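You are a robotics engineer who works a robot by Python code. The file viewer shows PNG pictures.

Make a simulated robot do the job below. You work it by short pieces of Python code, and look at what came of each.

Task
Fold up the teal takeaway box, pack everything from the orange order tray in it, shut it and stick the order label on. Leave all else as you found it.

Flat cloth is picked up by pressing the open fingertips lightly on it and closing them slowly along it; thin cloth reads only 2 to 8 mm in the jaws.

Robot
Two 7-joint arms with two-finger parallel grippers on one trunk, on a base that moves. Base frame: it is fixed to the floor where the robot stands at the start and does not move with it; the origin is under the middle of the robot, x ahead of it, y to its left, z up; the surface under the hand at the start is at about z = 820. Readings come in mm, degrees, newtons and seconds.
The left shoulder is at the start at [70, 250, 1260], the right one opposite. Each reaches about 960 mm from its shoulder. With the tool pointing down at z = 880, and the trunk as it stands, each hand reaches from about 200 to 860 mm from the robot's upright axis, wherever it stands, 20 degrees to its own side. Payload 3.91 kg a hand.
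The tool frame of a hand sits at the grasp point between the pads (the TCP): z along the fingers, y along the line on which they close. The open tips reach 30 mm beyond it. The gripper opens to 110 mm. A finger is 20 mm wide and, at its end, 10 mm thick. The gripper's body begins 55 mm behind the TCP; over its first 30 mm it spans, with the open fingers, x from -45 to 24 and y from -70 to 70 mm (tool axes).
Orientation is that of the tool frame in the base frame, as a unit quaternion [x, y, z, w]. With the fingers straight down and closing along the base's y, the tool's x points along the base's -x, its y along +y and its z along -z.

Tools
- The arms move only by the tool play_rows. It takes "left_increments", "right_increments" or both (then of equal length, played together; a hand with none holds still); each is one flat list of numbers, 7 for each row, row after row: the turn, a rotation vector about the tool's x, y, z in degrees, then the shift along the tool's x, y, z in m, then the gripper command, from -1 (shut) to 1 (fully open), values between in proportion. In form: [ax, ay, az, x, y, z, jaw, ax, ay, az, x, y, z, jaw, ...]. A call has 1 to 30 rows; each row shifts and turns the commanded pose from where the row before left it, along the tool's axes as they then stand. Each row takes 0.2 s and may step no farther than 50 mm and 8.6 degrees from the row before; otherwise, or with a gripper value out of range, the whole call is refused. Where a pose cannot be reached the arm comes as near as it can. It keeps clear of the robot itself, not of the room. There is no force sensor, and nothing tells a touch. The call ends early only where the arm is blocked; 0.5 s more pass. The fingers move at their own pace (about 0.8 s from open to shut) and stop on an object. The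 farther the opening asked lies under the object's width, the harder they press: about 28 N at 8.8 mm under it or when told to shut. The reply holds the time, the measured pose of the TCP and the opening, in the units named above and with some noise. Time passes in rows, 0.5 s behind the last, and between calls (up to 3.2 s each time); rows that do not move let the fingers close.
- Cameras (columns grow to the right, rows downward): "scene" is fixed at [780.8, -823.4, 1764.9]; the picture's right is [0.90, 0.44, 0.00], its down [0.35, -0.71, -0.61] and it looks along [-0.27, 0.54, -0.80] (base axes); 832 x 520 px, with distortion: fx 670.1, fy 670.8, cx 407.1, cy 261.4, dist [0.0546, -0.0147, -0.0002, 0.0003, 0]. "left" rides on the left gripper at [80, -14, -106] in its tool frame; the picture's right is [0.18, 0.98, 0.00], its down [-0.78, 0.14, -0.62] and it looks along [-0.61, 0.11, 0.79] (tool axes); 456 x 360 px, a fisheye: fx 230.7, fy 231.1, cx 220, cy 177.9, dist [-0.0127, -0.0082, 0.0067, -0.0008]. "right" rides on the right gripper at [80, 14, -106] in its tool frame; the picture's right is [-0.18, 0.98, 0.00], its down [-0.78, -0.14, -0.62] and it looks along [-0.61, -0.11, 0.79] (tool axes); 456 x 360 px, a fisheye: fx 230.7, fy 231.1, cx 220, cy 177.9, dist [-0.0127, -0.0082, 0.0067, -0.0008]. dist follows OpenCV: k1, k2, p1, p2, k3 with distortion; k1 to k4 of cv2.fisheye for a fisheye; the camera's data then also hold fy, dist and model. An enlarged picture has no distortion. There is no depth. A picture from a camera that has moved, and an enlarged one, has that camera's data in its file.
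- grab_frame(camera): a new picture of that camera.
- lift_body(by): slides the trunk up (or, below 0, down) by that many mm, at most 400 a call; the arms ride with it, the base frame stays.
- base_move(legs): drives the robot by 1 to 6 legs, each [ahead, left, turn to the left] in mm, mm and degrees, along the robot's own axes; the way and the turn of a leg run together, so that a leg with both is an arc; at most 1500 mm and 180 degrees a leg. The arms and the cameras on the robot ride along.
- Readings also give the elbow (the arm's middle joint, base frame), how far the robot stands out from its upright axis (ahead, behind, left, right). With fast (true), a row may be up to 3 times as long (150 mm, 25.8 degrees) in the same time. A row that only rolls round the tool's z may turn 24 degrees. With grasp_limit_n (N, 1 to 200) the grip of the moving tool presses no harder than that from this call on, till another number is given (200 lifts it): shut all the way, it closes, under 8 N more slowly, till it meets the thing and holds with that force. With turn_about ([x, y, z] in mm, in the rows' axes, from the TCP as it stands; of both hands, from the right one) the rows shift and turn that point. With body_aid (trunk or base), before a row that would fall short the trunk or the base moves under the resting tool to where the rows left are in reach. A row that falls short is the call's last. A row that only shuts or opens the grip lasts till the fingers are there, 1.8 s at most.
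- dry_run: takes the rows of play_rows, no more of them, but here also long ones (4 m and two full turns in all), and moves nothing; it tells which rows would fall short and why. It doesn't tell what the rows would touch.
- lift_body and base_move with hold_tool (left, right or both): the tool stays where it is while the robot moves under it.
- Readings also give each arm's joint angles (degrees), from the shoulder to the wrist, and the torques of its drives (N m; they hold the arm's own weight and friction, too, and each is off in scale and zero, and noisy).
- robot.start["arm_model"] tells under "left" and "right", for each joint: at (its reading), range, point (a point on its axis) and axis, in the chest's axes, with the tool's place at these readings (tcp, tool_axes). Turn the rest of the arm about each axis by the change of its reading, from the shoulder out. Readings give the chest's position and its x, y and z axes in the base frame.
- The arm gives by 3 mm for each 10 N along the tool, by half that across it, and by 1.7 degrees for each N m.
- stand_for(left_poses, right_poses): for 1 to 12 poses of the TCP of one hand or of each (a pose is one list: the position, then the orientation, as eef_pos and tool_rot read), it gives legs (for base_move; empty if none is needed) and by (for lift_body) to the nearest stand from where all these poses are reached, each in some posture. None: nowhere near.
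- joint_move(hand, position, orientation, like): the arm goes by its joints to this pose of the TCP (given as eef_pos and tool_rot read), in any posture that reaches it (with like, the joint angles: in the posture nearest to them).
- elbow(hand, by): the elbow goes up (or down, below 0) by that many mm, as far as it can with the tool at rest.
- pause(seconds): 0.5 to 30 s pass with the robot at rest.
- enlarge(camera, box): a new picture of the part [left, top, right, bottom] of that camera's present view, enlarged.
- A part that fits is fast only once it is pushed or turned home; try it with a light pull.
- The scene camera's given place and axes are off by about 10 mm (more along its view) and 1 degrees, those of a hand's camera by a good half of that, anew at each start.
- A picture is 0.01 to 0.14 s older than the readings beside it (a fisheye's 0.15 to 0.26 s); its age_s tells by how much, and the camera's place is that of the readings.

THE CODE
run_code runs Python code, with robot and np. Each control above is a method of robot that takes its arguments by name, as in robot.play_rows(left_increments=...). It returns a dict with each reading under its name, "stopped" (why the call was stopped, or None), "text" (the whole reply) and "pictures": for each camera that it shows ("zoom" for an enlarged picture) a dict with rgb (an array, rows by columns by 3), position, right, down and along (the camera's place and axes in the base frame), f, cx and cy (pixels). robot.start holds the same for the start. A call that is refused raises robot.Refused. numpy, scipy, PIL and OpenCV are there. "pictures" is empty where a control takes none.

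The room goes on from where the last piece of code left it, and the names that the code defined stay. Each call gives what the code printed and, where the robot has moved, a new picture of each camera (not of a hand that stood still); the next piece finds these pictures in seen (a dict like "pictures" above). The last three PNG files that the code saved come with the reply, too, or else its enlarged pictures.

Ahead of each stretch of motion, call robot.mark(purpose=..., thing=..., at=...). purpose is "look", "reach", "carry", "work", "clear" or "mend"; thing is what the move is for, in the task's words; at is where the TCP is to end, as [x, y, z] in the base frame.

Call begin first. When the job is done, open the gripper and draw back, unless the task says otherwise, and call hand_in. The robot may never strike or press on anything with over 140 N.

Request:
begin()

```text
The code runs in /workdir/runs/start0.
time_s: 0.0
left_eef_pos: [500.5, -18.0, 1103.7]
left_tool_rot: [-0.001, 1.0, 0.001, -0.001]
left_opening: 110.2
left_joint angles: [77.7, 14.9, -70.6, 104.4, 81.9, -108.4, 86.3]
left_joint torques: [22.57, -0.08, 8.01, 1.47, -0.04, -0.61, -0.36]
left_elbow: [454.3, 331.6, 1183.4]
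right_eef_pos: [417.0, -360.7, 1098.1]
right_tool_rot: [0.0, 1.0, 0.0, -0.001]
right_opening: 110.0
right_joint angles: [42.9, 69.6, -30.4, 130.5, -92.5, 110.4, -127.7]
right_joint torques: [11.52, 12.17, 7.65, 0.87, 0.23, -0.16, -0.13]
right_elbow: [180.7, -618.8, 1161.5]
trunk travel left (down, up): [-695.0, 245.0]
robot x, y, heading: [-1.7, 1.6, -0.2]
stands out: [546.0, 290.0, 403.0, 707.0]
chest position: [4.5, -0.8, 1261.3]
chest axes: [[1.0, 0.0, -0.0035], [0.0, 1.0, 0.0015], [0.0035, -0.0015, 1.0]]
at 0 s; pictures: scene, right, left
```

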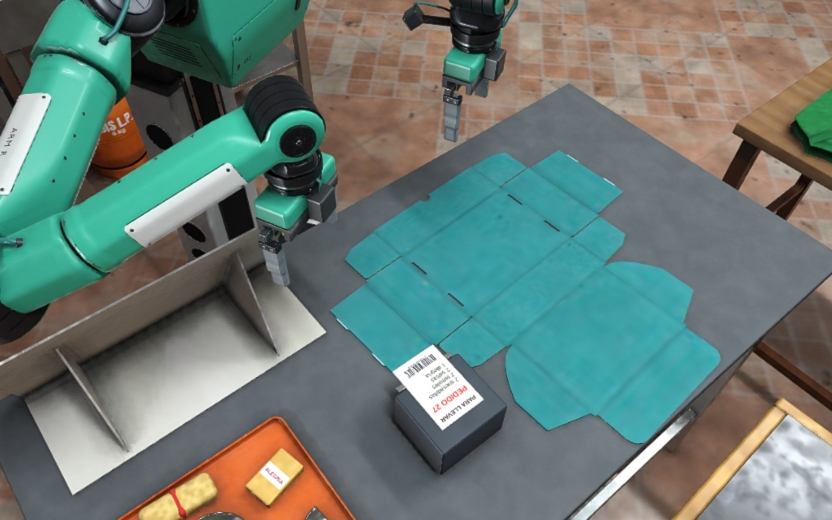

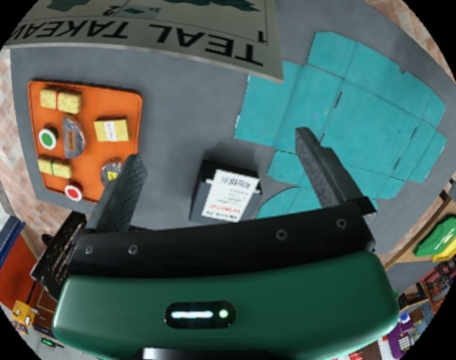

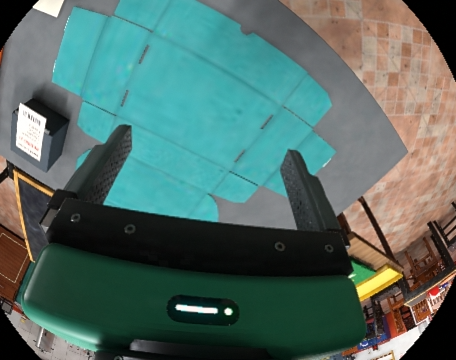

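```python
from PIL import Image
print(robot.start.keys())
for k,v in robot.start['pictures'].items():
    print(k,{a:(b if a!='rgb' else b.shape) for a,b in v.items()})
print(robot.start['arm_model'])
r=robot.enlarge(camera='scene',box=[320,130,740,460])
print(r['text'])
z=r['pictures']['zoom']; print({a:(b if a!='rgb' else b.shape) for a,b in z.items()})
r2=robot.enlarge(camera='right',box=[0,0,300,110])
r3=robot.enlarge(camera='right',box=[10,60,170,220])
```

```text
dict_keys(['stopped', 'text', 'time_s', 'left_eef_pos', 'left_tool_rot', 'left_opening', 'left_joint angles', 'left_joint torques', 'left_elbow', 'right_eef_pos', 'right_tool_rot', 'right_opening', 'right_joint angles', 'right_joint torques', 'right_elbow', 'trunk travel left (down, up)', 'robot x, y, heading', 'stands out', 'chest position', 'chest axes', 'pictures', 'arm_model'])
scene {'position': array([ 780.8, -823.4, 1764.9]), 'right': array([0.8978, 0.4404, 0.    ]), 'down': array([ 0.3502, -0.7141, -0.6062]), 'along': array([-0.2669,  0.5442, -0.7953]), 'f': 670.1, 'cx': 407.1, 'cy': 261.4, 'fy': 670.8, 'dist': array([ 0.0546, -0.0147, -0.0002,  0.0003,  0.    ]), 'model': 'radial', 'age_s': 0.102, 'rgb': (520, 832, 3)}
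right {'position': array([ 336.1, -347.6, 1205.2]), 'right': array([ 1.781e-01,  9.840e-01, -4.000e-04]), 'down': array([ 0.7761, -0.1402,  0.6148]), 'along': array([ 0.6049, -0.1098, -0.7887]), 'f': 230.7, 'cx': 220.0, 'cy': 177.9, 'fy': 231.1, 'dist': array([-0.0127, -0.0082,  0.0067, -0.0008]), 'model': 'fisheye', 'age_s': 0.176, 'rgb': (360, 456, 3)}
left {'position': array([ 420.2,  -32.7, 1212.5]), 'right': array([-0.1795,  0.9838,  0.0016]), 'down': array([0.7754, 0.1405, 0.6156]), 'along': array([ 0.6054,  0.1118, -0.788 ]), 'f': 230.7, 'cx': 220.0, 'cy': 177.9, 'fy': 231.1, 'dist': array([-0.0127, -0.0082,  0.0067, -0.0008]), 'model': 'fisheye', 'age_s': 0.182, 'rgb': (360, 456, 3)}
{'left': {'at': [77.72, 14.87, -70.63, 104.45, 81.92, -108.37, 86.3], 'range': [[-66.0, 170.0], [-23.0, 147.0], [-147.0, 147.0], [2.0, 144.0], [-164.0, 164.0], [-115.0, 115.0], [-172.0, 172.0]], 'point': [[65.6, 176.2, 0.3], [65.6, 251.8, 0.2], [179.1, 282.6, -24.1], [449.8, 336.1, -75.3], [476.8, 224.4, -40.4], [492.1, -13.7, 39.4], [492.4, -13.8, -15.6]], 'axis': [[0.0, -1.0, 0.0015], [0.2092, 0.0014, 0.9779], [-0.9451, -0.2563, 0.2026], [-0.1142, -0.322, -0.9398], [-0.0606, 0.9465, -0.3169], [-0.9978, -0.0658, -0.0057], [-0.0058, 0.0016, 1.0]], 'slides': [False, False, False, False, False, False, False], 'tcp': [493.2, -14.0, -150.6], 'tool_axes': [[-1.0, -0.0012, -0.0058], [-0.0012, 1.0, -0.0016], [0.0058, -0.0016, -1.0]]}, 'right': {'at': [42.9, 69.56, -30.36, 130.48, -92.49, 110.37, -127.65], 'range': [[-66.0, 170.0], [-23.0, 147.0], [-147.0, 147.0], [2.0, 144.0], [-164.0, 164.0], [-115.0, 115.0], [-172.0, 172.0]], 'point': [[65.6, -172.6, 0.8], [65.6, -248.2, 0.9], [94.3, -360.7, -29.5], [180.2, -619.6, -95.7], [263.7, -543.6, -54.9], [407.3, -356.6, 33.1], [407.6, -356.8, -21.9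]], 'axis': [[0.0, -1.0, 0.0015], [-0.7301, -0.001, -0.6833], [0.2386, -0.9374, -0.2536], [-0.1834, -0.3, 0.9362], [0.5705, 0.743, 0.3498], [-0.7918, 0.6107, -0.0058], [0.0058, -0.0021, -1.0]], 'slides': [False, False, False, False, False, False, False], 'tcp': [408.4, -357.0, -156.9], 'tool_axes': [[-1.0, -0.0002, -0.0058], [-0.0002, 1.0, -0.0021], [0.0058, -0.0021, -1.0]]}}
1.58 times; it has an f, cx and cy of its own
{'position': array([ 780.8, -823.4, 1764.9]), 'right': array([0.8978, 0.4404, 0.    ]), 'down': array([ 0.3502, -0.7141, -0.6062]), 'along': array([-0.2669,  0.5442, -0.7953]), 'f': 1058.2, 'cx': 225.1, 'cy': 206.5, 'age_s': 0.102, 'rgb': (518, 832, 3)}
at 0 s; pictures: 002_zoom.png, 003_zoom.png, 004_zoom.png
```

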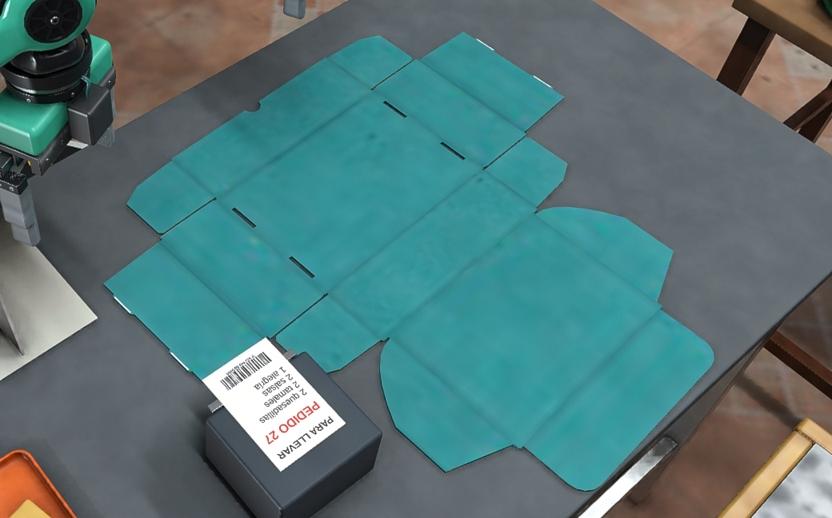

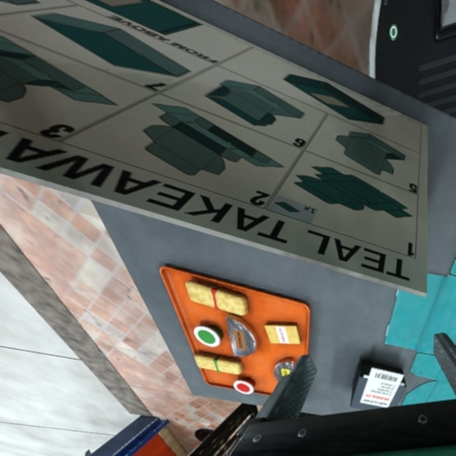

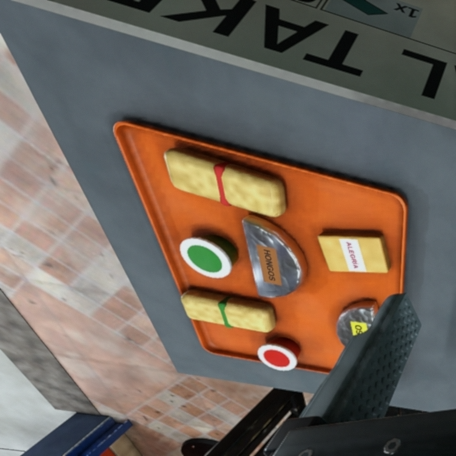

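```python
import cv2, pickle
from scipy.spatial.transform import Rotation as Rot
def proj(c,P):
    P=np.asarray(P,float); d=P-c['position']
    x=d@c['right']; y=d@c['down']; z=d@c['along']
    fy=c.get('fy',c['f']); m=c.get('model')
    if m=='fisheye':
        r=np.hypot(x,y); th=np.arctan2(r,z); k=c['dist']
        td=th*(1+k[0]*th**2+k[1]*th**4+k[2]*th**6+k[3]*th**8)
        s=td/np.maximum(r,1e-9); u=x*s; v=y*s
    else:
        u=x/z; v=y/z
        if m=='radial':
            k1,k2,p1,p2,k3=c['dist']; r2=u*u+v*v; s=1+k1*r2+k2*r2**2+k3*r2**3
            u,v=u*s+2*p1*u*v+p2*(r2+2*u*u), v*s+p1*(r2+2*v*v)+2*p2*u*v
    return np.stack([c['f']*u+c['cx'],fy*v+c['cy']],-1)
def ray(c,uv):
    fy=c.get('fy',c['f']); m=c.get('model')
    u=(uv[0]-c['cx'])/c['f']; v=(uv[1]-c['cy'])/fy
    if m=='fisheye':
        td=np.hypot(u,v); th=td; k=c['dist']
        for _ in range(20): th=td/(1+k[0]*th**2+k[1]*th**4+k[2]*th**6+k[3]*th**8)
        d=np.array([u/td*np.sin(th),v/td*np.sin(th),np.cos(th)])
    else:
        if m=='radial':
            k1,k2,p1,p2,k3=c['dist']; u0,v0=u,v
            for _ in range(20):
                r2=u*u+v*v; s=1+k1*r2+k2*r2**2+k3*r2**3
                u,v=(u0-2*p1*u*v-p2*(r2+2*u*u))/s,(v0-p1*(r2+2*v*v)-2*p2*u*v)/s
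        d=np.array([u,v,1.])
    D=d[0]*c['right']+d[1]*c['down']+d[2]*c['along']
    return D/np.linalg.norm(D)
def onz(c,uv,z):
    d=ray(c,uv); t=(z-c['position'][2])/d[2]; return c['position']+t*d
def tri(obs):
    A=np.zeros((3,3)); b=np.zeros(3); L=[]
    for c,uv in obs:
        d=ray(c,uv); M=np.eye(3)-np.outer(d,d); A+=M; b+=M@c['position']; L.append((M,c['position']))
    p=np.linalg.solve(A,b)
    return p,[round(float(np.linalg.norm(M@(p-o))),1) for M,o in L]
def rect(c,O,U,V,w,h,s=2.):
    O,U,V=map(lambda a:np.asarray(a,float),(O,U,V))
    a,b=np.meshgrid(np.arange(int(w*s))/s,np.arange(int(h*s))/s)
    P=O+a[...,None]*U+b[...,None]*V
    uv=proj(c,P).astype(np.float32)
    bad=((P-c['position'])@c['along']<0)&(c.get('model')!='fisheye')
    uv[bad]=-10
    return cv2.remap(c['rgb'],uv[...,0],uv[...,1],cv2.INTER_CUBIC)
def save(n,im): Image.fromarray(im).save(n)
np.set_printoptions(precision=1,suppress=True)
S0=robot.start['pictures']
zs=[]
for b in [[0,0,110,70],[90,0,200,70],[180,0,290,85]]:
    r=robot.enlarge(camera='right',box=b); zs.append(r['pictures']['zoom']); print(r['text'])
print(tri([(S0['scene'],(255,228)),(S0['right'],(283,80))]))
```

```text
1.24 times; it has an f, cx and cy of its own
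2.59 times; it has an f, cx and cy of its own
3.13 times; it has an f, cx and cy of its own
(array([ 352.6, -354.7, 1082.1]), [37.9, 37.9])
at 0 s; pictures: 005_zoom.png, 006_zoom.png, 007_zoom.png
```

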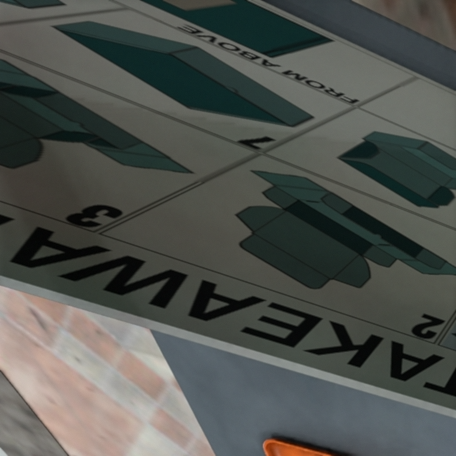

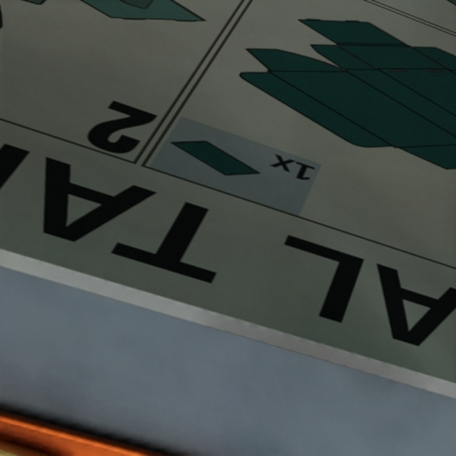

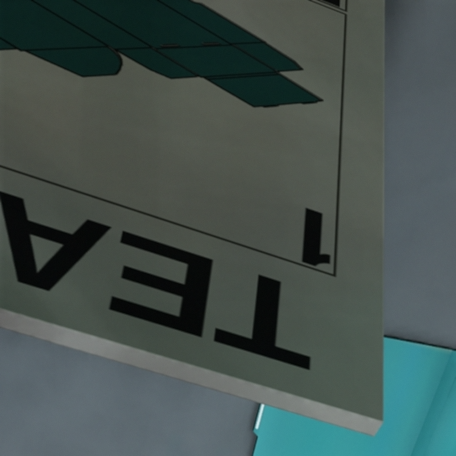

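```python
sc=S0['scene']; rc=S0['right']; lc=S0['left']
for n,uv in dict(plateA=(325,335),plateB=(72,493),plateC=(24,398),plateD=(225,285),tabFar=(570,85),tabR=(832,262),tray=(277,417)).items():
    print(n,onz(sc,uv,820))
r=robot.enlarge(camera='right',box=[0,0,300,110]); zw=r['pictures']['zoom']; print(r['text'],{a:b for a,b in zw.items() if a!='rgb'})
# homography guess through plane: edge directions
d1=ray(zw,(427,296)); d2=ray(zw,(0,171)); d3=ray(zw,(428,125)); d4=ray(zw,(170,10))
n_top=np.cross(d1,d2); n_side=np.cross(d1,d3); n_bot=np.cross(d3,d4)
h=np.cross(n_top,n_bot); h/=np.linalg.norm(h); print('horiz dir',h*100)
for z in (820,):
    print(onz(zw,(428,125),z),onz(zw,(170,10),z))
```

```text
plateA [ 409.8 -371.6  820. ]
plateB [ 224.4 -743.   820. ]
plateC [  57.7 -665.1  820. ]
plateD [ 204.9 -360.6  820. ]
tabFar [570.7 418.2 820. ]
tabR [1127.3  147.1  820. ]
tray [ 417.5 -526.2  820. ]
0.76 times; it has an f, cx and cy of its own {'position': array([ 336.1, -347.6, 1205.2]), 'right': array([ 0.2,  1. , -0. ]), 'down': array([ 0.8, -0.1,  0.6]), 'along': array([ 0.6, -0.1, -0.8]), 'f': 174.3, 'cx': 373.7, 'cy': 373.7, 'age_s': 0.176}
horiz dir [41.9 90.8  1.3]
[ 232.8 -255.9  820. ] [ 108.7 -527.5  820. ]
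at 0 s; pictures: 008_zoom.png
```

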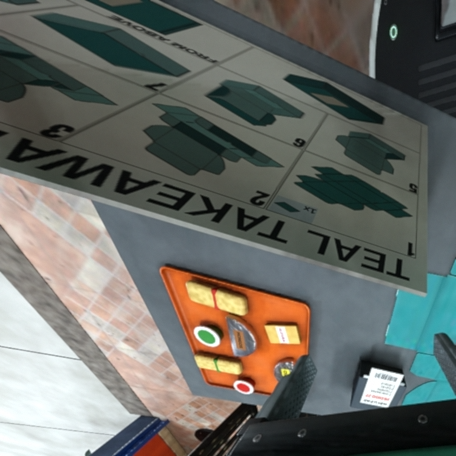

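```python
B=np.array([232.8,-255.9,820]); h=np.array([.424,.906,0])
n=np.cross(ray(sc,(0,365)),ray(sc,(255,228)))
d=ray(zw,(427,293)); t=((sc['position']-zw['position'])@n)/(d@n); T=zw['position']+t*d; print(T,(T-B)@h,np.linalg.norm(T-B))
up=(T-B)-((T-B)@h)*h; H=np.linalg.norm(up); up/=H; print(up*100,H)
zz=[zw]+zs
for b in [[60,0,140,20],[130,0,210,25],[200,0,280,30],[0,0,60,30]]:
    r=robot.enlarge(camera='right',box=b); zz.append(r['pictures']['zoom']); print(r['text'])
O=B+up*(H+10)+h*30
out=rect(zw,O,-h,-up,620,H+30,2.2)
for c in sorted(zz[1:],key=lambda c:c['f']):
    im=rect(c,O,-h,-up,620,H+30,2.2); m=cv2.erode((im.sum(2)>0).astype(np.uint8),np.ones((5,5)))>0; out[m]=im[m]
out=np.clip(out*1.9,0,255).astype(np.uint8)
save('sign.png',out)
```

```text
[ 373.6 -315.6 1071. ] 5.609423260662684 293.9476278848673
[ 47.1 -22.   85.4] 293.8941332636436
2.69 times; it has an f, cx and cy of its own
4.05 times; it has an f, cx and cy of its own
4.34 times; it has an f, cx and cy of its own
1.67 times; it has an f, cx and cy of its own
at 0 s; pictures: sign.png
```

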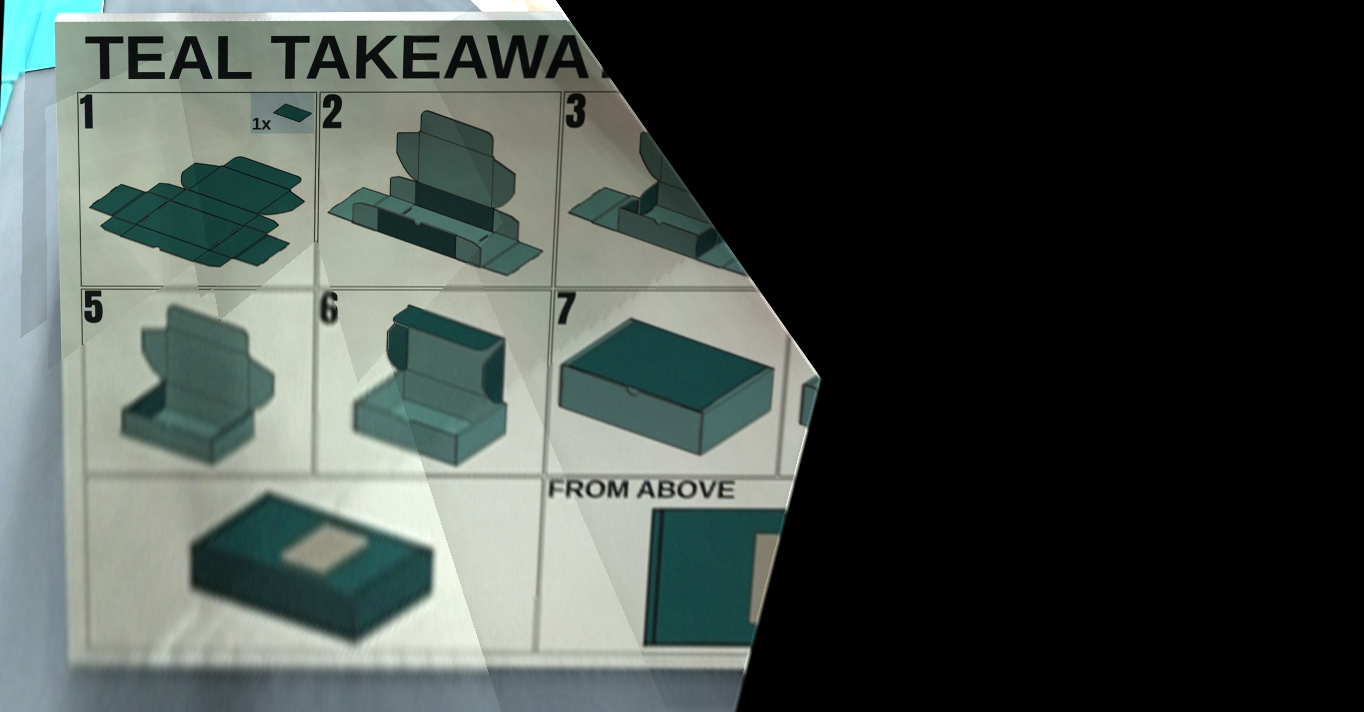

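```python
def zoom(cam,b): return robot.enlarge(camera=cam,box=[int(x) for x in b])['pictures']['zoom']
def mosaic(cs,O,U,V,w,h,s):
    out=None
    for c in sorted(cs,key=lambda c:c['f']):
        im=rect(c,O,U,V,w,h,s)
        if out is None: out=im.copy(); continue
        m=cv2.erode((im.sum(2)>0).astype(np.uint8),np.ones((7,7)))>0; out[m]=im[m]
    return out
for b in [[0,0,10,100],[0,10,40,60]]:
    zz.append(zoom('right',b))
out=mosaic(zz,B+up*(H+10)+h*30,-h,-up,520,H+30,2.2)
save('sign.png',np.clip(out*1.9,0,255).astype(np.uint8))
ZS=[zoom('scene',[x,y,x+208,y+130]) for x in (320,440,560) for y in (135,235,335)]
def top(cs,x0,x1,y0,y1,z=821,s=1.6,grid=50):
    im=mosaic(cs,[x1,y1,z],[0,-1,0],[-1,0,0],y1-y0,x1-x0,s).copy()
    if grid:
        for x in range(int(np.ceil(x0/grid)*grid),int(x1),grid):
            v=int((x1-x)*s); cv2.line(im,(0,v),(8,v),(255,255,0),1); cv2.putText(im,str(x),(10,v+4),0,.4,(255,255,0),1)
            for y in range(int(np.ceil(y0/grid)*grid),int(y1),grid):
                u=int((y1-y)*s); cv2.drawMarker(im,(u,v),(255,255,0),0,5,1)
        for y in range(int(np.ceil(y0/grid)*grid),int(y1),grid):
            u=int((y1-y)*s); cv2.putText(im,str(y),(u-12,12),0,.4,(255,255,0),1)
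    return im
save('top_scene.png',top([sc]+ZS,330,1030,-450,300))
ZL=[zoom('left',b) for b in ([40,0,200,160],[150,0,340,190],[60,90,260,240])]
save('top_left.png',top([lc]+ZL,330,1030,-450,300))
```

```text
at 0 s; pictures: sign.png, top_scene.png, top_left.png
```

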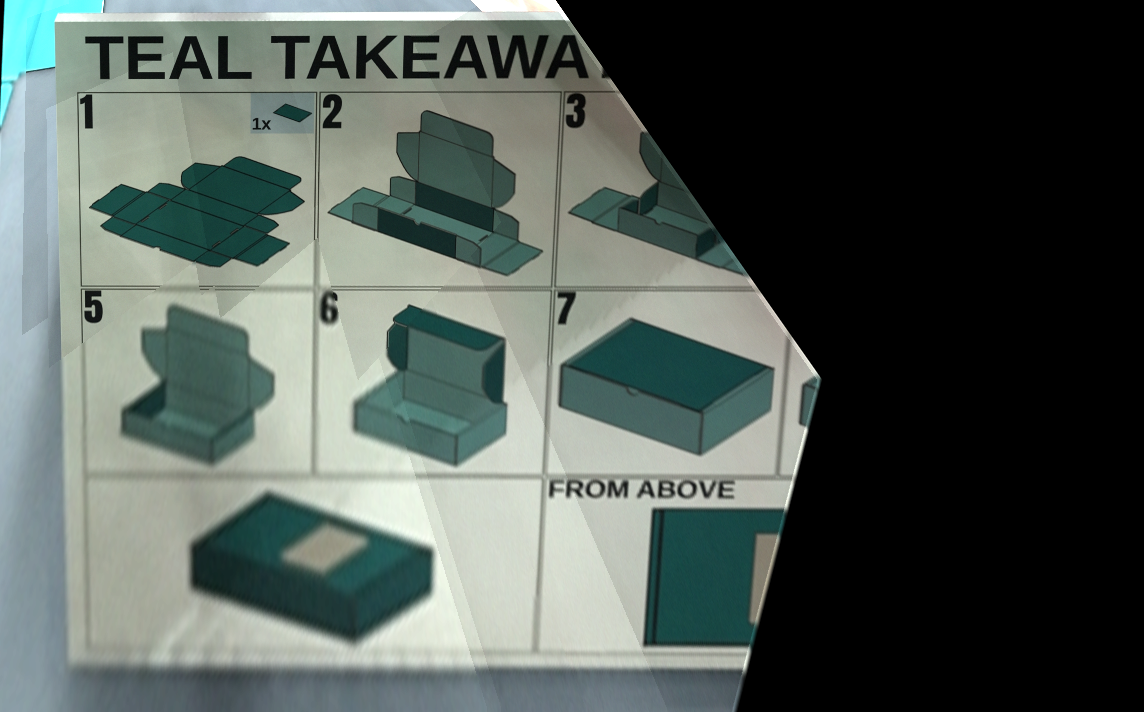

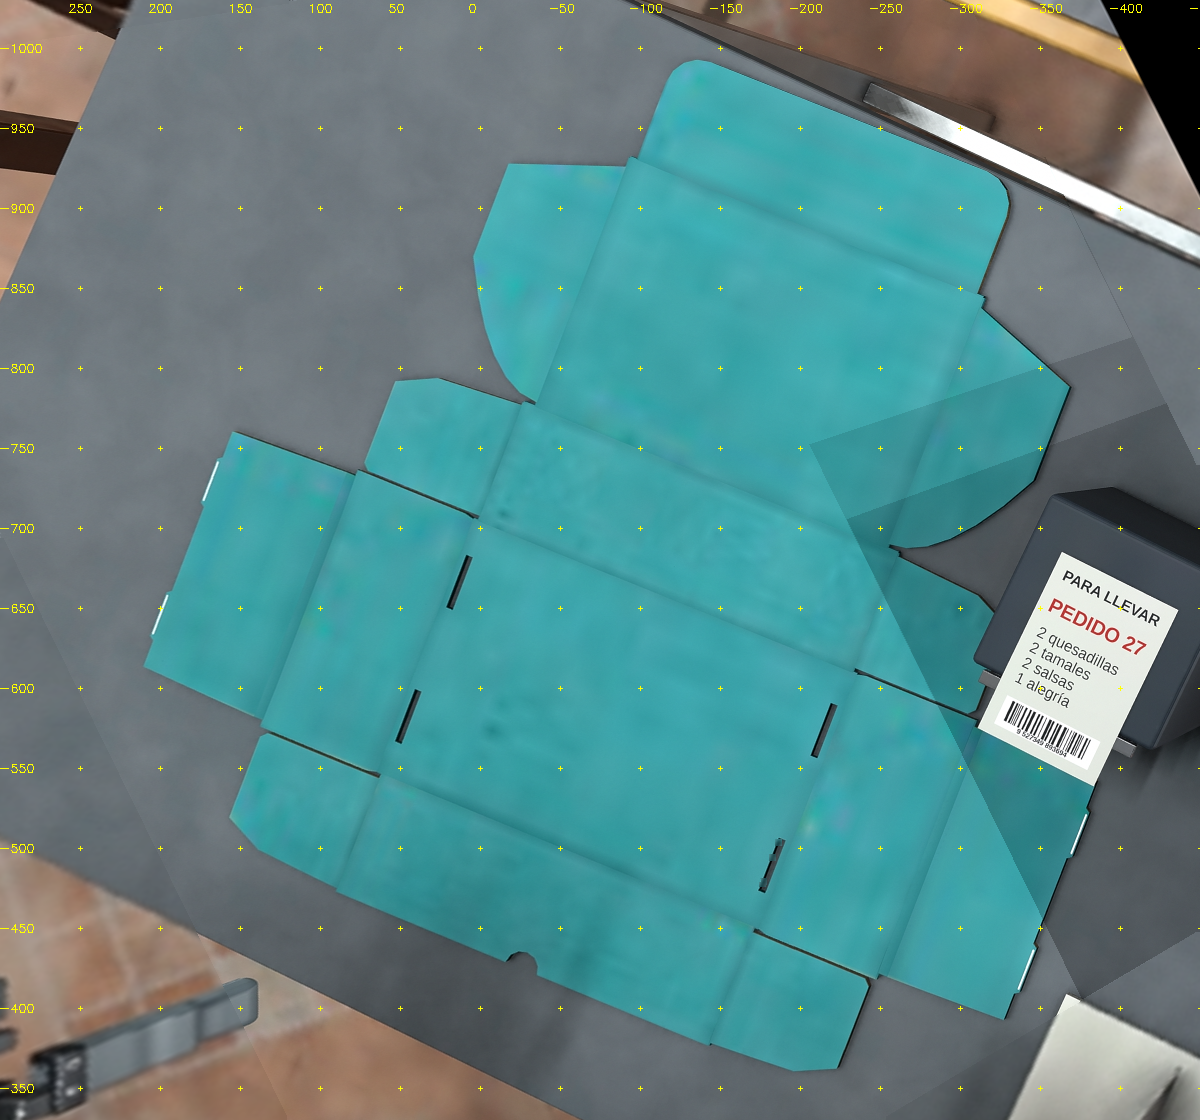

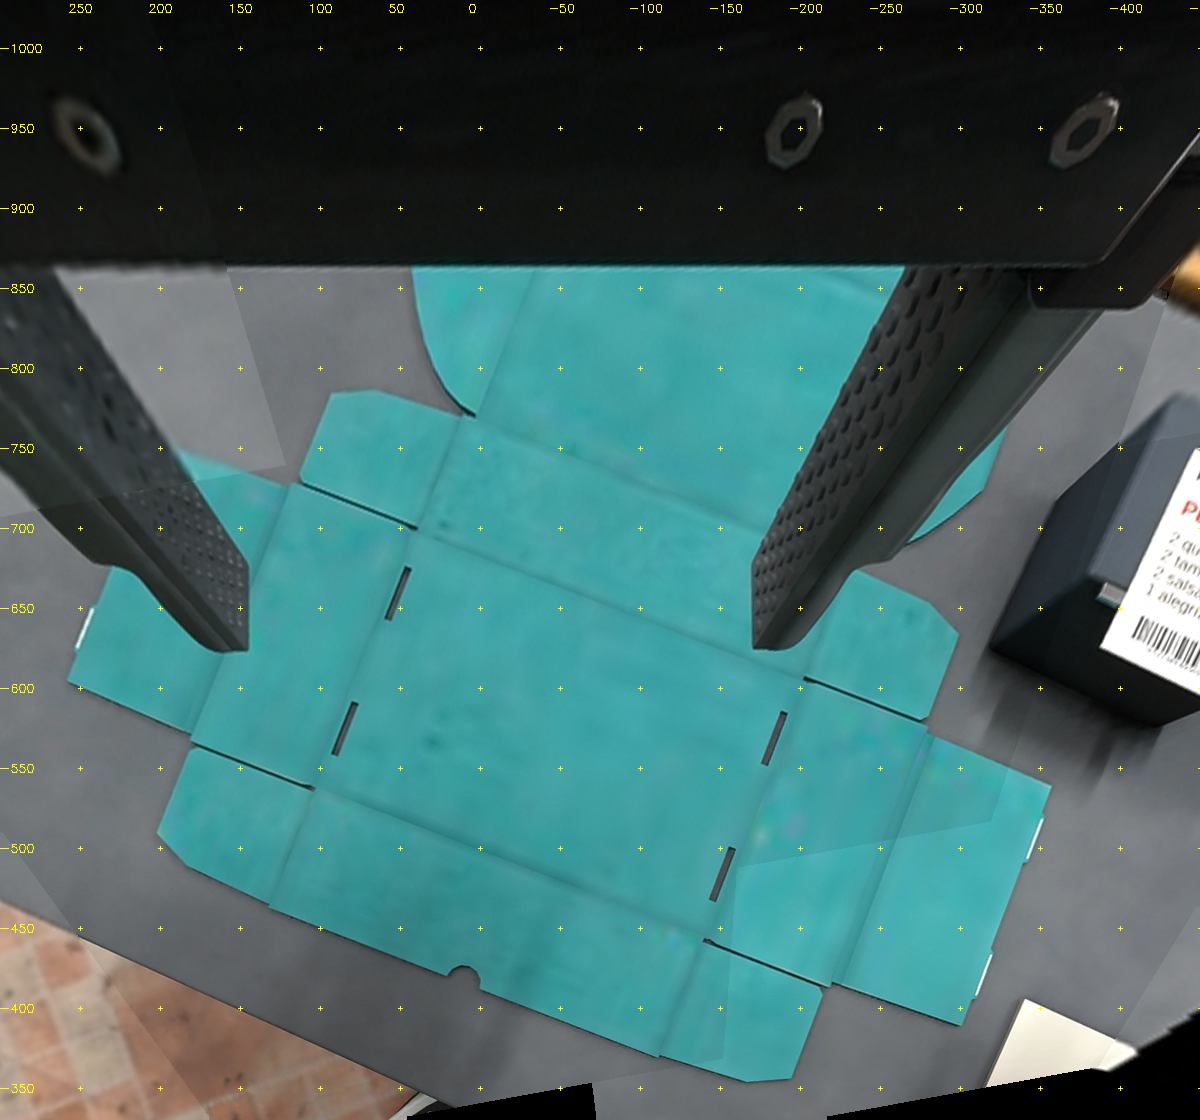

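```python
a=zoom('scene',[325,240,445,370]); b=zoom('scene',[480,140,640,260]); c=zoom('scene',[580,300,740,450])
```

```text
at 0 s; pictures: 027_zoom.png, 028_zoom.png, 029_zoom.png
```

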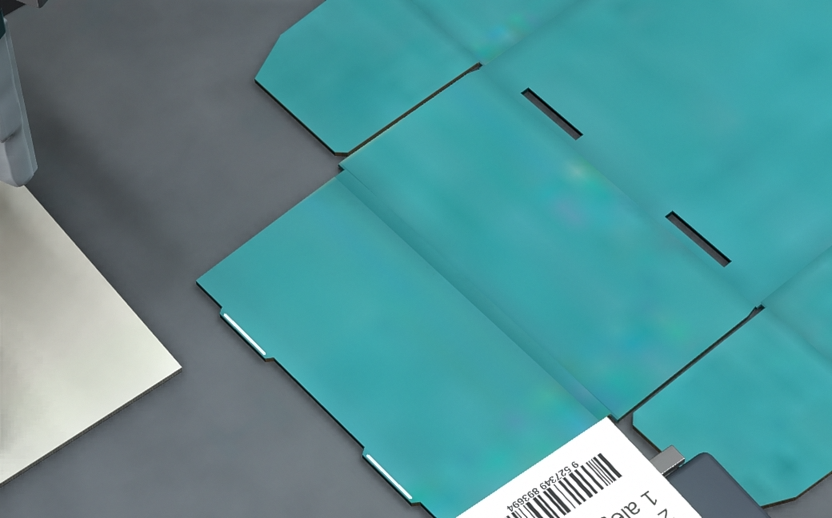

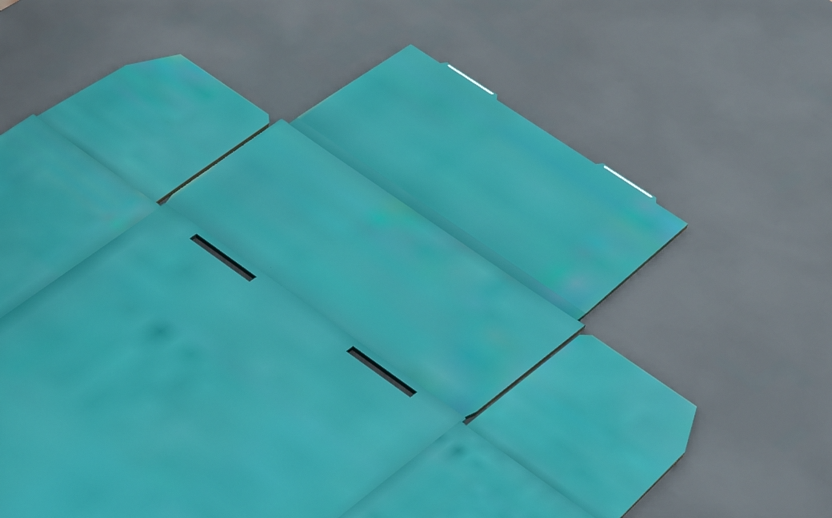

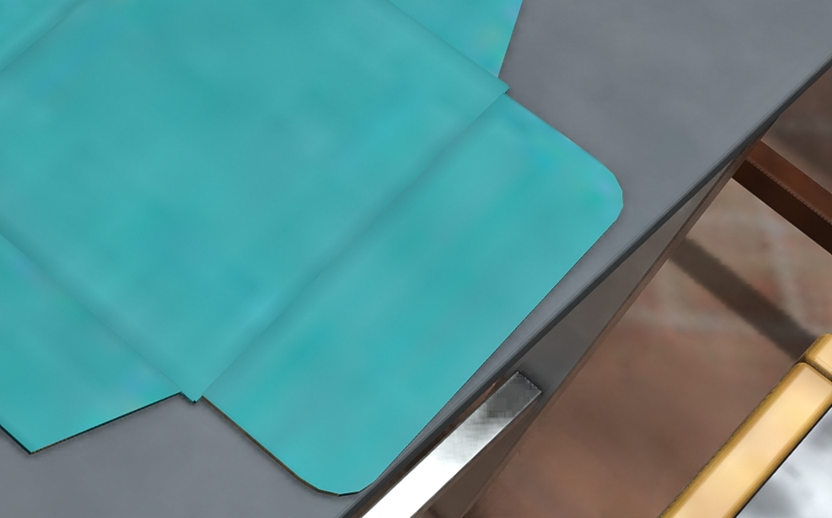

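```python
zgR=zoom('scene',[235,150,345,295]); zgL=zoom('scene',[415,20,515,150]); zd=zoom('scene',[380,335,520,480])
```

```text
at 0 s; pictures: 030_zoom.png, 031_zoom.png, 032_zoom.png
```

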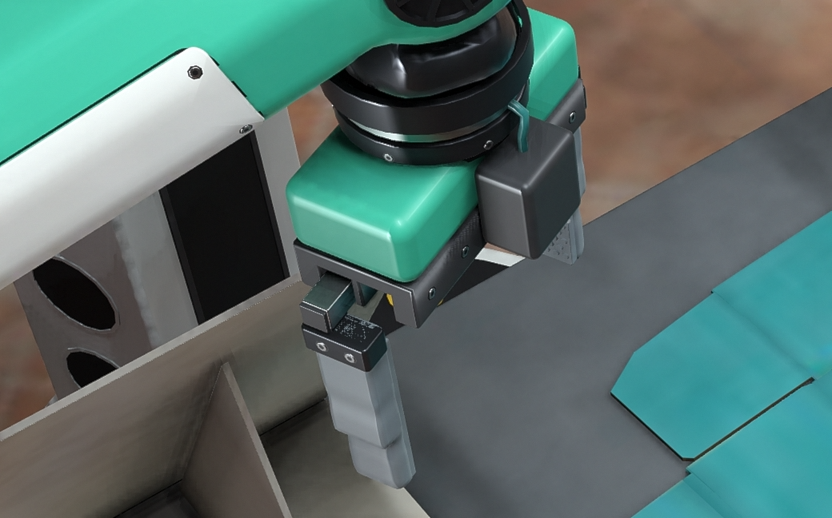

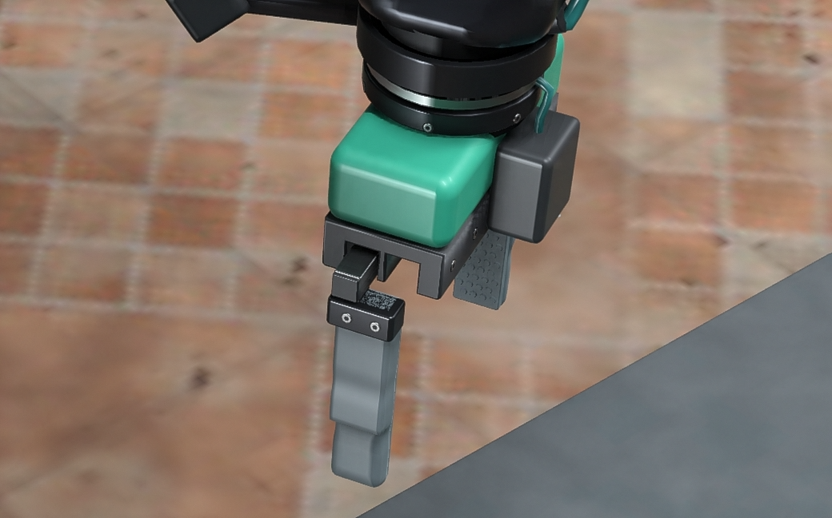

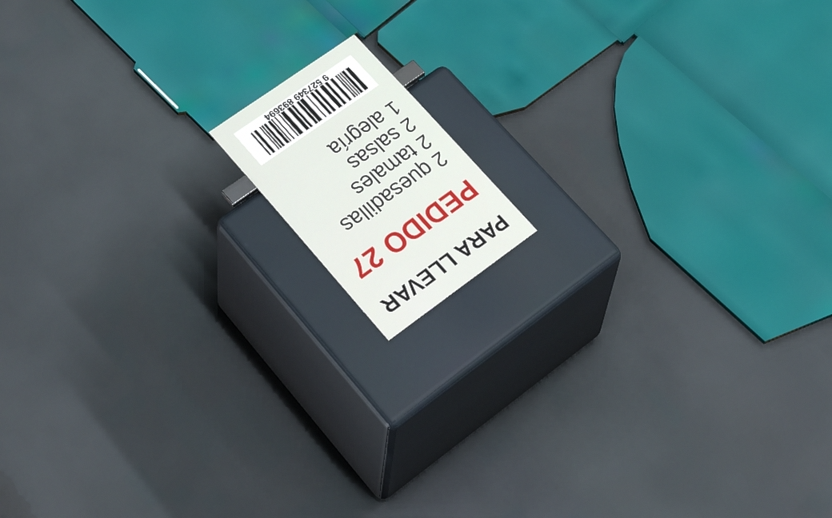

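```python
ZR=[zoom('right',b) for b in ([225,20,345,140],[320,20,450,150],[235,120,335,225],[330,110,450,230],[180,150,270,230])]
save('top_right.png',top([rc]+ZR,330,1030,-450,300))
ZT=[zoom('right',b) for b in ([20,70,100,150],[80,80,160,160],[25,135,105,215],[75,135,155,215])]
ZTs=[zoom('scene',[120,400,360,520])]
save('tray_right.png',top([rc]+ZT,230,700,-950,-480,z=825,s=2))
save('tray_scene.png',top([sc]+ZTs,230,700,-950,-480,z=825,s=2))
```

```text
at 0 s; pictures: top_right.png, tray_right.png, tray_scene.png
```

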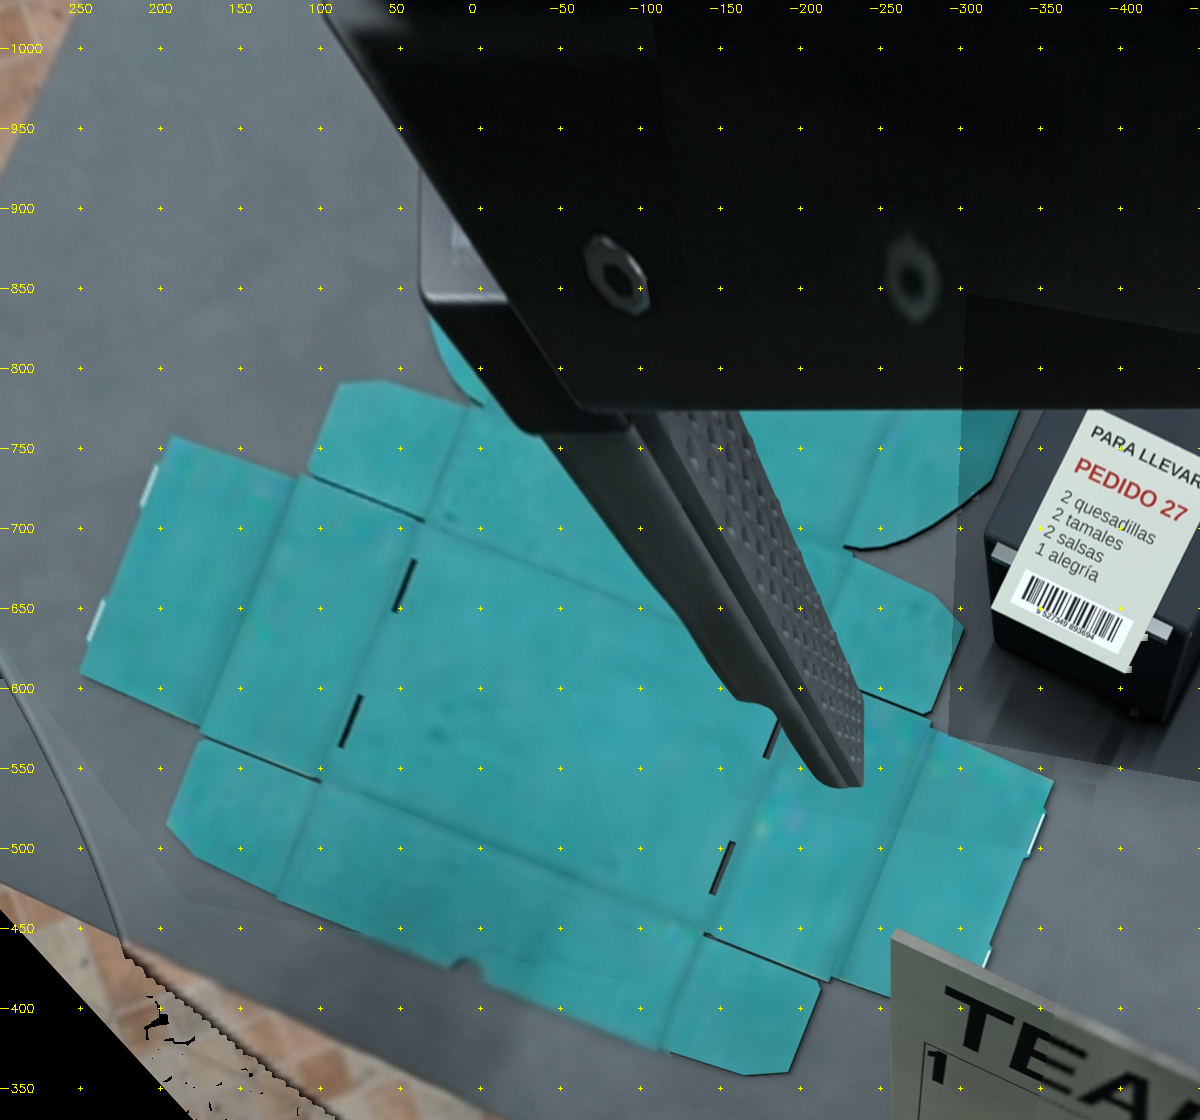

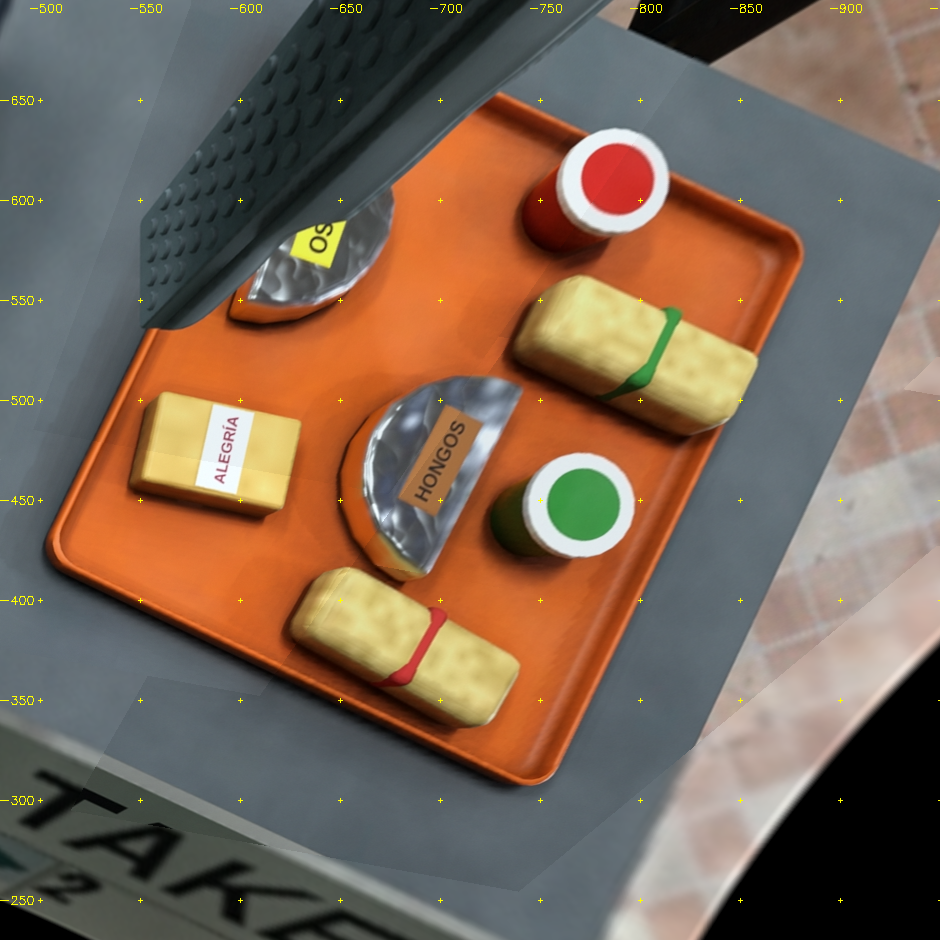

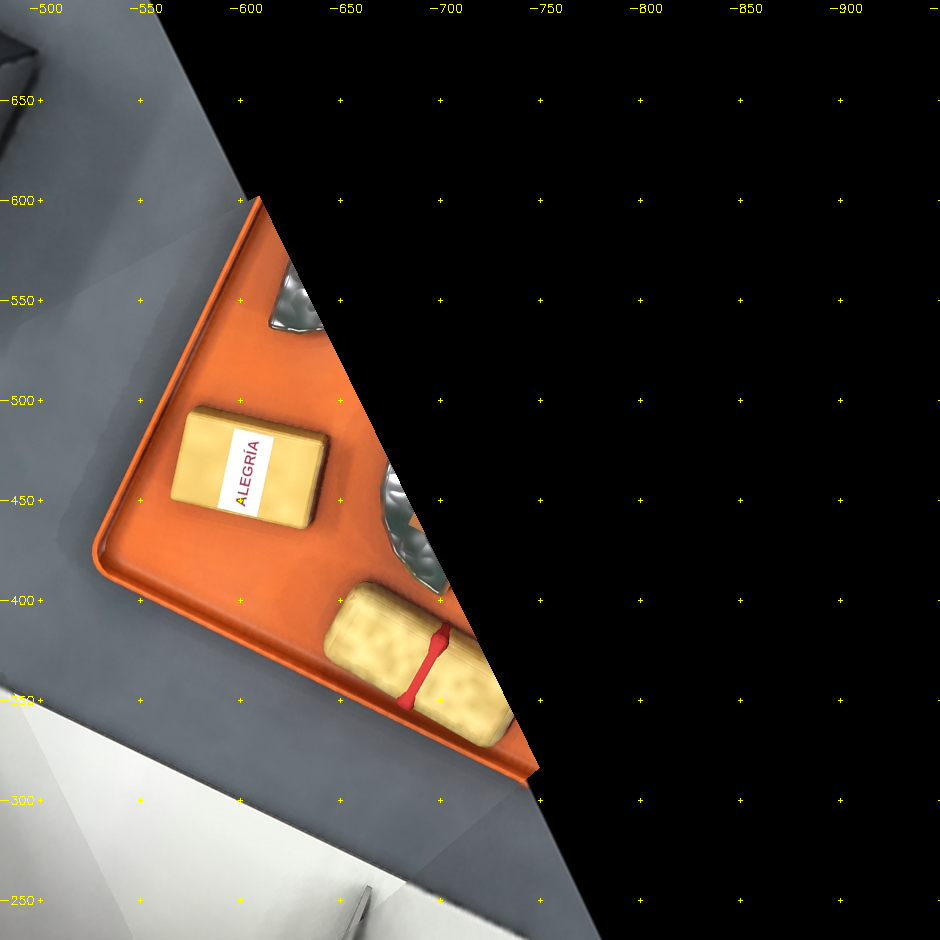

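```python
from scipy.optimize import least_squares
FS=dict(sLB1=(469,556),sLB0=(450,608),sLF1=(417,690),sLF0=(399,742),sRB1=(834,704),sRB0=(814,757),sRF1=(782,839),sRF0=(762,891),cLB=(478,517),cLF=(380,776),cRB=(855,670),cRF=(754,930),iLB=(234,432),iLF=(144,666),iRF=(1004,1019),eLB1=(396,381),eLB2=(437,378),eLF1=(230,817),eLF2=(257,850),eRF1=(838,1068),eRF2=(795,1071),lab1=(977,727),lab2=(1094,786),plate=(1067,995),n1=(508,961),n2=(537,975),dR=(1034,481),eRB2=(979,595),oLF=(261,728),oLB=(358,470),oRF=(877,979),fL=(337,890),fR=(710,1044))
FL=dict(sLB1=(408,568),sLB0=(388,619),sLF1=(355,703),sLF0=(335,755),sRB1=(784,712),sRB0=(765,765),sRF1=(732,848),sRF0=(713,901),cLB=(417,528),cLF=(314,789),cRB=(804,678),cRF=(704,940),iLF=(68,680),iRF=(962,1025),iRB=(1051,786),eLB1=(331,393),eLB2=(375,390),eLF1=(157,833),eLF2=(187,866),eRF1=(791,1078),eRF2=(748,1082),eRB1=(958,634),eRB2=(929,602),lab1=(1100,647),plate=(1025,999),n1=(447,975),n2=(480,989),dR=(984,491),oLF=(191,741),oRF=(830,987),fL=(270,907),fR=(659,1057))
FR=dict(sLB1=(414,560),sLB0=(394,611),sLF1=(361,695),sLF0=(341,747),sRB0=(766,757),sRF1=(733,842),sRF0=(712,894),cLB=(424,521),cLF=(321,781),cRF=(704,934),iLB=(172,435),iLF=(79,673),iRB=(1054,781),eLB1=(340,383),eLB2=(384,380),eLF1=(166,824),eLF2=(196,857),eRF1=(788,1072),eRF2=(745,1075),eRB1=(964,629),eRB2=(933,594),lab1=(991,608),lab2=(1126,672),dR=(992,482),oLF=(200,733),oLB=(300,474),oRF=(830,982),fL=(276,899))
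def tp(uv): return np.array([1030-uv[1]/1.6,300-uv[0]/1.6,821])
def camR(c): return np.stack([c['right'],c['down'],c['along']],1)
def loc(c,P): d=camR(c).T@(P-c['position']); return d/np.linalg.norm(d)
def pose(r,h): return np.array(r[h+'_eef_pos'],float),Rot.from_quat(r[h+'_tool_rot']).as_matrix()
C0=dict(scene=sc,left=lc,right=rc)
obs=[]
for cn,F in (('scene',FS),('left',FL),('right',FR)):
    for k,uv in F.items(): obs.append((cn,k,loc(C0[cn],tp(uv))))
pl,Rl=pose(robot.start,'left'); pr,Rr=pose(robot.start,'right')
known=[('left',pl+Rl@[10,55,30],loc(lc,tp((248,650)))),('left',pl+Rl@[-10,55,30],loc(lc,tp((249,567)))),('left',pl+Rl@[10,-55,30],loc(lc,tp((753,648)))),('left',pl+Rl@[-10,-55,30],loc(lc,tp((752,565)))),
('right',pr+Rr@[10,55,30],loc(rc,tp((863,786)))),('right',pr+Rr@[-10,55,30],loc(rc,tp((863,703)))),
('scene',pl+Rl@[10,55,30],camR(sc).T@ray(zgL,(454,298))),('scene',pl+Rl@[-10,55,30],camR(sc).T@ray(zgL,(500,310))),('scene',pr+Rr@[-10,55,30],camR(sc).T@ray(zgR,(575,264)))]
for cn,P,d in known: print(cn,P,(loc(C0[cn],P)-d)*np.linalg.norm(P-C0[cn]['position']))
keys=sorted({k for _,k,_ in obs if sum(o[1]==k for o in obs)>1})
X0=np.array([tp(FL.get(k,FR.get(k))) for k in keys])
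cn_=['scene','left','right']
def cams(x): return {n:(C0[n]['position']+camR(C0[n])@x[6*i:6*i+3],camR(C0[n])@Rot.from_rotvec(np.radians(x[6*i+3:6*i+6])).as_matrix()) for i,n in enumerate(cn_)}
def res(x):
    cs=cams(x); X=x[18:].reshape(-1,3); r=[]
    for cn,k,d in obs:
        if k in keys:
            p,R=cs[cn]; v=R.T@(X[keys.index(k)]-p); r+=list(np.cross(v,d)/0.6)
    for cn,P,d in known:
        p,R=cs[cn]; r+=list(np.cross(R.T@(P-p),d)/1.5)
    r+=list(x[:6]/[10,10,15,1,1,1])+list(x[6:12]/[4,4,4,.6,.6,.6])+list(x[12:18]/[4,4,4,.6,.6,.6])
    zs_=[X[keys.index(k),2] for k in keys if k[0] in 'sc']
    r+=list((np.array(zs_)-np.mean(zs_))/0.3)+[(np.mean(zs_)-822)/5]
    return np.array(r)
sol=least_squares(res,np.r_[np.zeros(18),X0.ravel()],loss='soft_l1')
print(np.round(sol.x[:18].reshape(3,6),2).tolist(),sol.cost)
XP=dict(zip(keys,sol.x[18:].reshape(-1,3)))
for k in keys: print(k,XP[k])
```

```text
left [ 490.3   37.  1073.8] [ 6.5 -0.3 -2.2]
left [ 510.3   37.1 1073.8] [ 6.4  0.8 -1.8]
left [ 490.5  -73.  1073.6] [ 7.7 -1.3  2.6]
left [ 510.5  -72.9 1073.6] [7.5 0.3 2.9]
right [ 406.9 -305.7 1068.1] [ 2.9 -1.6 -1.4]
right [ 426.9 -305.7 1068.1] [ 3.  -0.4 -1.1]
scene [ 490.3   37.  1073.8] [  7.6 -24.8  -7.2]
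scene [ 510.3   37.1 1073.8] [  7.5 -24.   -7. ]
scene [ 426.9 -305.7 1068.1] [ 10.8 -19.4  -0.1]
[[4.37, 3.27, 11.28, 1.51, 0.41, -0.65], [8.27, -1.62, -0.49, -0.65, -0.27, -0.16], [1.24, -1.32, -0.37, 0.05, 0.69, -0.11]] 15.72727689198295
cLB [703.4  46.2 821.1]
cLF [538.7 109.9 821.1]
cRB [ 608.9 -197.4  821. ]
cRF [ 444.1 -133.6  821.1]
dR [ 728.2 -311.7  820.6]
eLB1 [789.6 100.3 821. ]
eLB2 [791.6  72.7 821.1]
eLF1 [511.1 208.  821.1]
eLF2 [490.5 189.3 821.1]
eRB1 [ 637.2 -295.   819.7]
eRB2 [ 657.  -276.2  821.1]
eRF1 [ 357.9 -187.5  820.7]
eRF2 [ 355.7 -160.5  821.3]
fL [464.9 138.2 820.2]
fR [ 371.3 -105.2  820.5]
iLB [756.5 205.9 821.5]
iLF [606.8 264.4 821.3]
iRB [ 540.9 -352.2  820.8]
iRF [ 390.9 -294.3  821.5]
lab1 [ 589.9 -318.   893. ]
lab2 [ 556.9 -387.1  893.9]
n1 [422.   27.1 819.6]
n2 [413.6   6.5 821.2]
oLB [732.8 125.2 820.7]
oLF [568.4 186.7 821.7]
oRF [ 414.5 -212.6  820.4]
plate [ 406.8 -334.2  821.3]
sLB0 [645.8  64.2 821.1]
sLB1 [678.4  51.9 821.1]
sLF0 [560.2  97.2 821.1]
sLF1 [593.2  85.  821.1]
sRB0 [ 554.1 -172.   821.2]
sRB1 [ 587.4 -184.4  821.1]
sRF0 [ 468.8 -138.8  821.2]
sRF1 [ 501.8 -151.3  821.1]
at 0 s; pictures: none, as the robot has not moved
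```

```python
import copy
CAL={n:sol.x[6*i:6*i+6].copy() for i,n in enumerate(cn_)}
def fix(c,n):
    c=dict(c); R=camR(c); x=CAL[n]; R2=R@Rot.from_rotvec(np.radians(x[3:])).as_matrix()
    c['position']=c['position']+R@x[:3]; c['right'],c['down'],c['along']=R2.T; c['name']=n; return c
def zoom(cam,b): return fix(robot.enlarge(camera=cam,box=[int(x) for x in b])['pictures']['zoom'],cam)
class Fr:
    def __init__(s,x,y,ang,z=819.):
        s.o=np.array([x,y,z],float); s.ang=ang; s.R=Rot.from_euler('z',ang,degrees=True).as_matrix()
    def w(s,p): return s.o+np.asarray(p,float)@s.R.T
    def l(s,P): return (np.asarray(P,float)-s.o)@s.R
F0=Fr(573.8,-43.7,-21.15)
for k in keys: print(k,F0.l(XP[k]),end='; ')
def topF(cs,F,a0,a1,b0,b1,z=2,s=1.6,grid=50):
    im=mosaic(cs,F.w([a1,b1,z]),-F.R[:,1],-F.R[:,0],b1-b0,a1-a0,s).copy()
    if grid:
        for x in range(int(np.ceil(a0/grid)*grid),int(a1),grid):
            v=int((a1-x)*s); cv2.putText(im,str(x),(2,v+4),0,.4,(255,255,0),1)
            for y in range(int(np.ceil(b0/grid)*grid),int(b1),grid):
                u=int((b1-y)*s); cv2.drawMarker(im,(u,v),(255,255,0),0,5,1)
        for y in range(int(np.ceil(b0/grid)*grid),int(b1),grid):
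            u=int((b1-y)*s); cv2.putText(im,str(y),(u-12,12),0,.4,(255,255,0),1)
    return im
scF=fix(sc,'scene'); ZSF=[fix(c,'scene') for c in ZS]
save('layout.png',topF([scF]+ZSF,F0,-200,440,-330,330,s=2))
save('table.png',topF([scF],F0,-700,600,-950,650,z=0,s=.8,grid=100))
zf=zoom('left',[265,135,335,205]); save('finger.png',cv2.resize(zf['rgb'],None,fx=2,fy=2))
```

```text
cLB [ 88.4 130.6   2.1]; cLF [-88.2 130.6   2.1]; cRB [  88.2 -130.7    2. ]; cRF [ -88.6 -130.6    2.1]; dR [ 240.7 -194.3    1.6]; eLB1 [149.3 212.2   2. ]; eLB2 [161.1 187.1   2.1]; eLF1 [-149.3  212.1    2.1]; eLF2 [-161.8  187.3    2.1]; eRB1 [ 149.8 -211.5    0.7]; eRB2 [ 161.5 -186.8    2.1]; eRF1 [-149.5 -212.     1.7]; eRF2 [-161.3 -187.6    2.3]; fL [-167.2  130.4    1.2]; fR [-166.7 -130.4    1.5]; iLB [ 80.3 298.7   2.5]; iLF [-80.4 299.3   2.3]; iRB [  80.7 -299.6    1.8]; iRF [ -80.1 -299.7    2.5]; lab1 [ 114. -250.   74.]; lab2 [ 108.1 -326.3   74.9]; n1 [-167.1   11.2    0.6]; n2 [-167.5  -11.     2.2]; oLB [ 87.3 214.9   1.7]; oLF [-88.1 213.    2.7]; oRF [ -87.6 -215.     1.4]; plate [ -50.9 -331.2    2.3]; sLB0 [ 28.2 126.6   2.1]; sLB1 [ 63.1 126.9   2.1]; sLF0 [-63.5 126.5   2.1]; sLF1 [-28.4 127.    2.1]; sRB0 [  27.9 -126.8    2.2]; sRB1 [  63.4 -126.3    2.1]; sRF0 [ -63.6 -126.6    2.2]; sRF1 [ -28.3 -126.4    2.1];
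at 0 s; pictures: layout.png, table.png, finger.png
```

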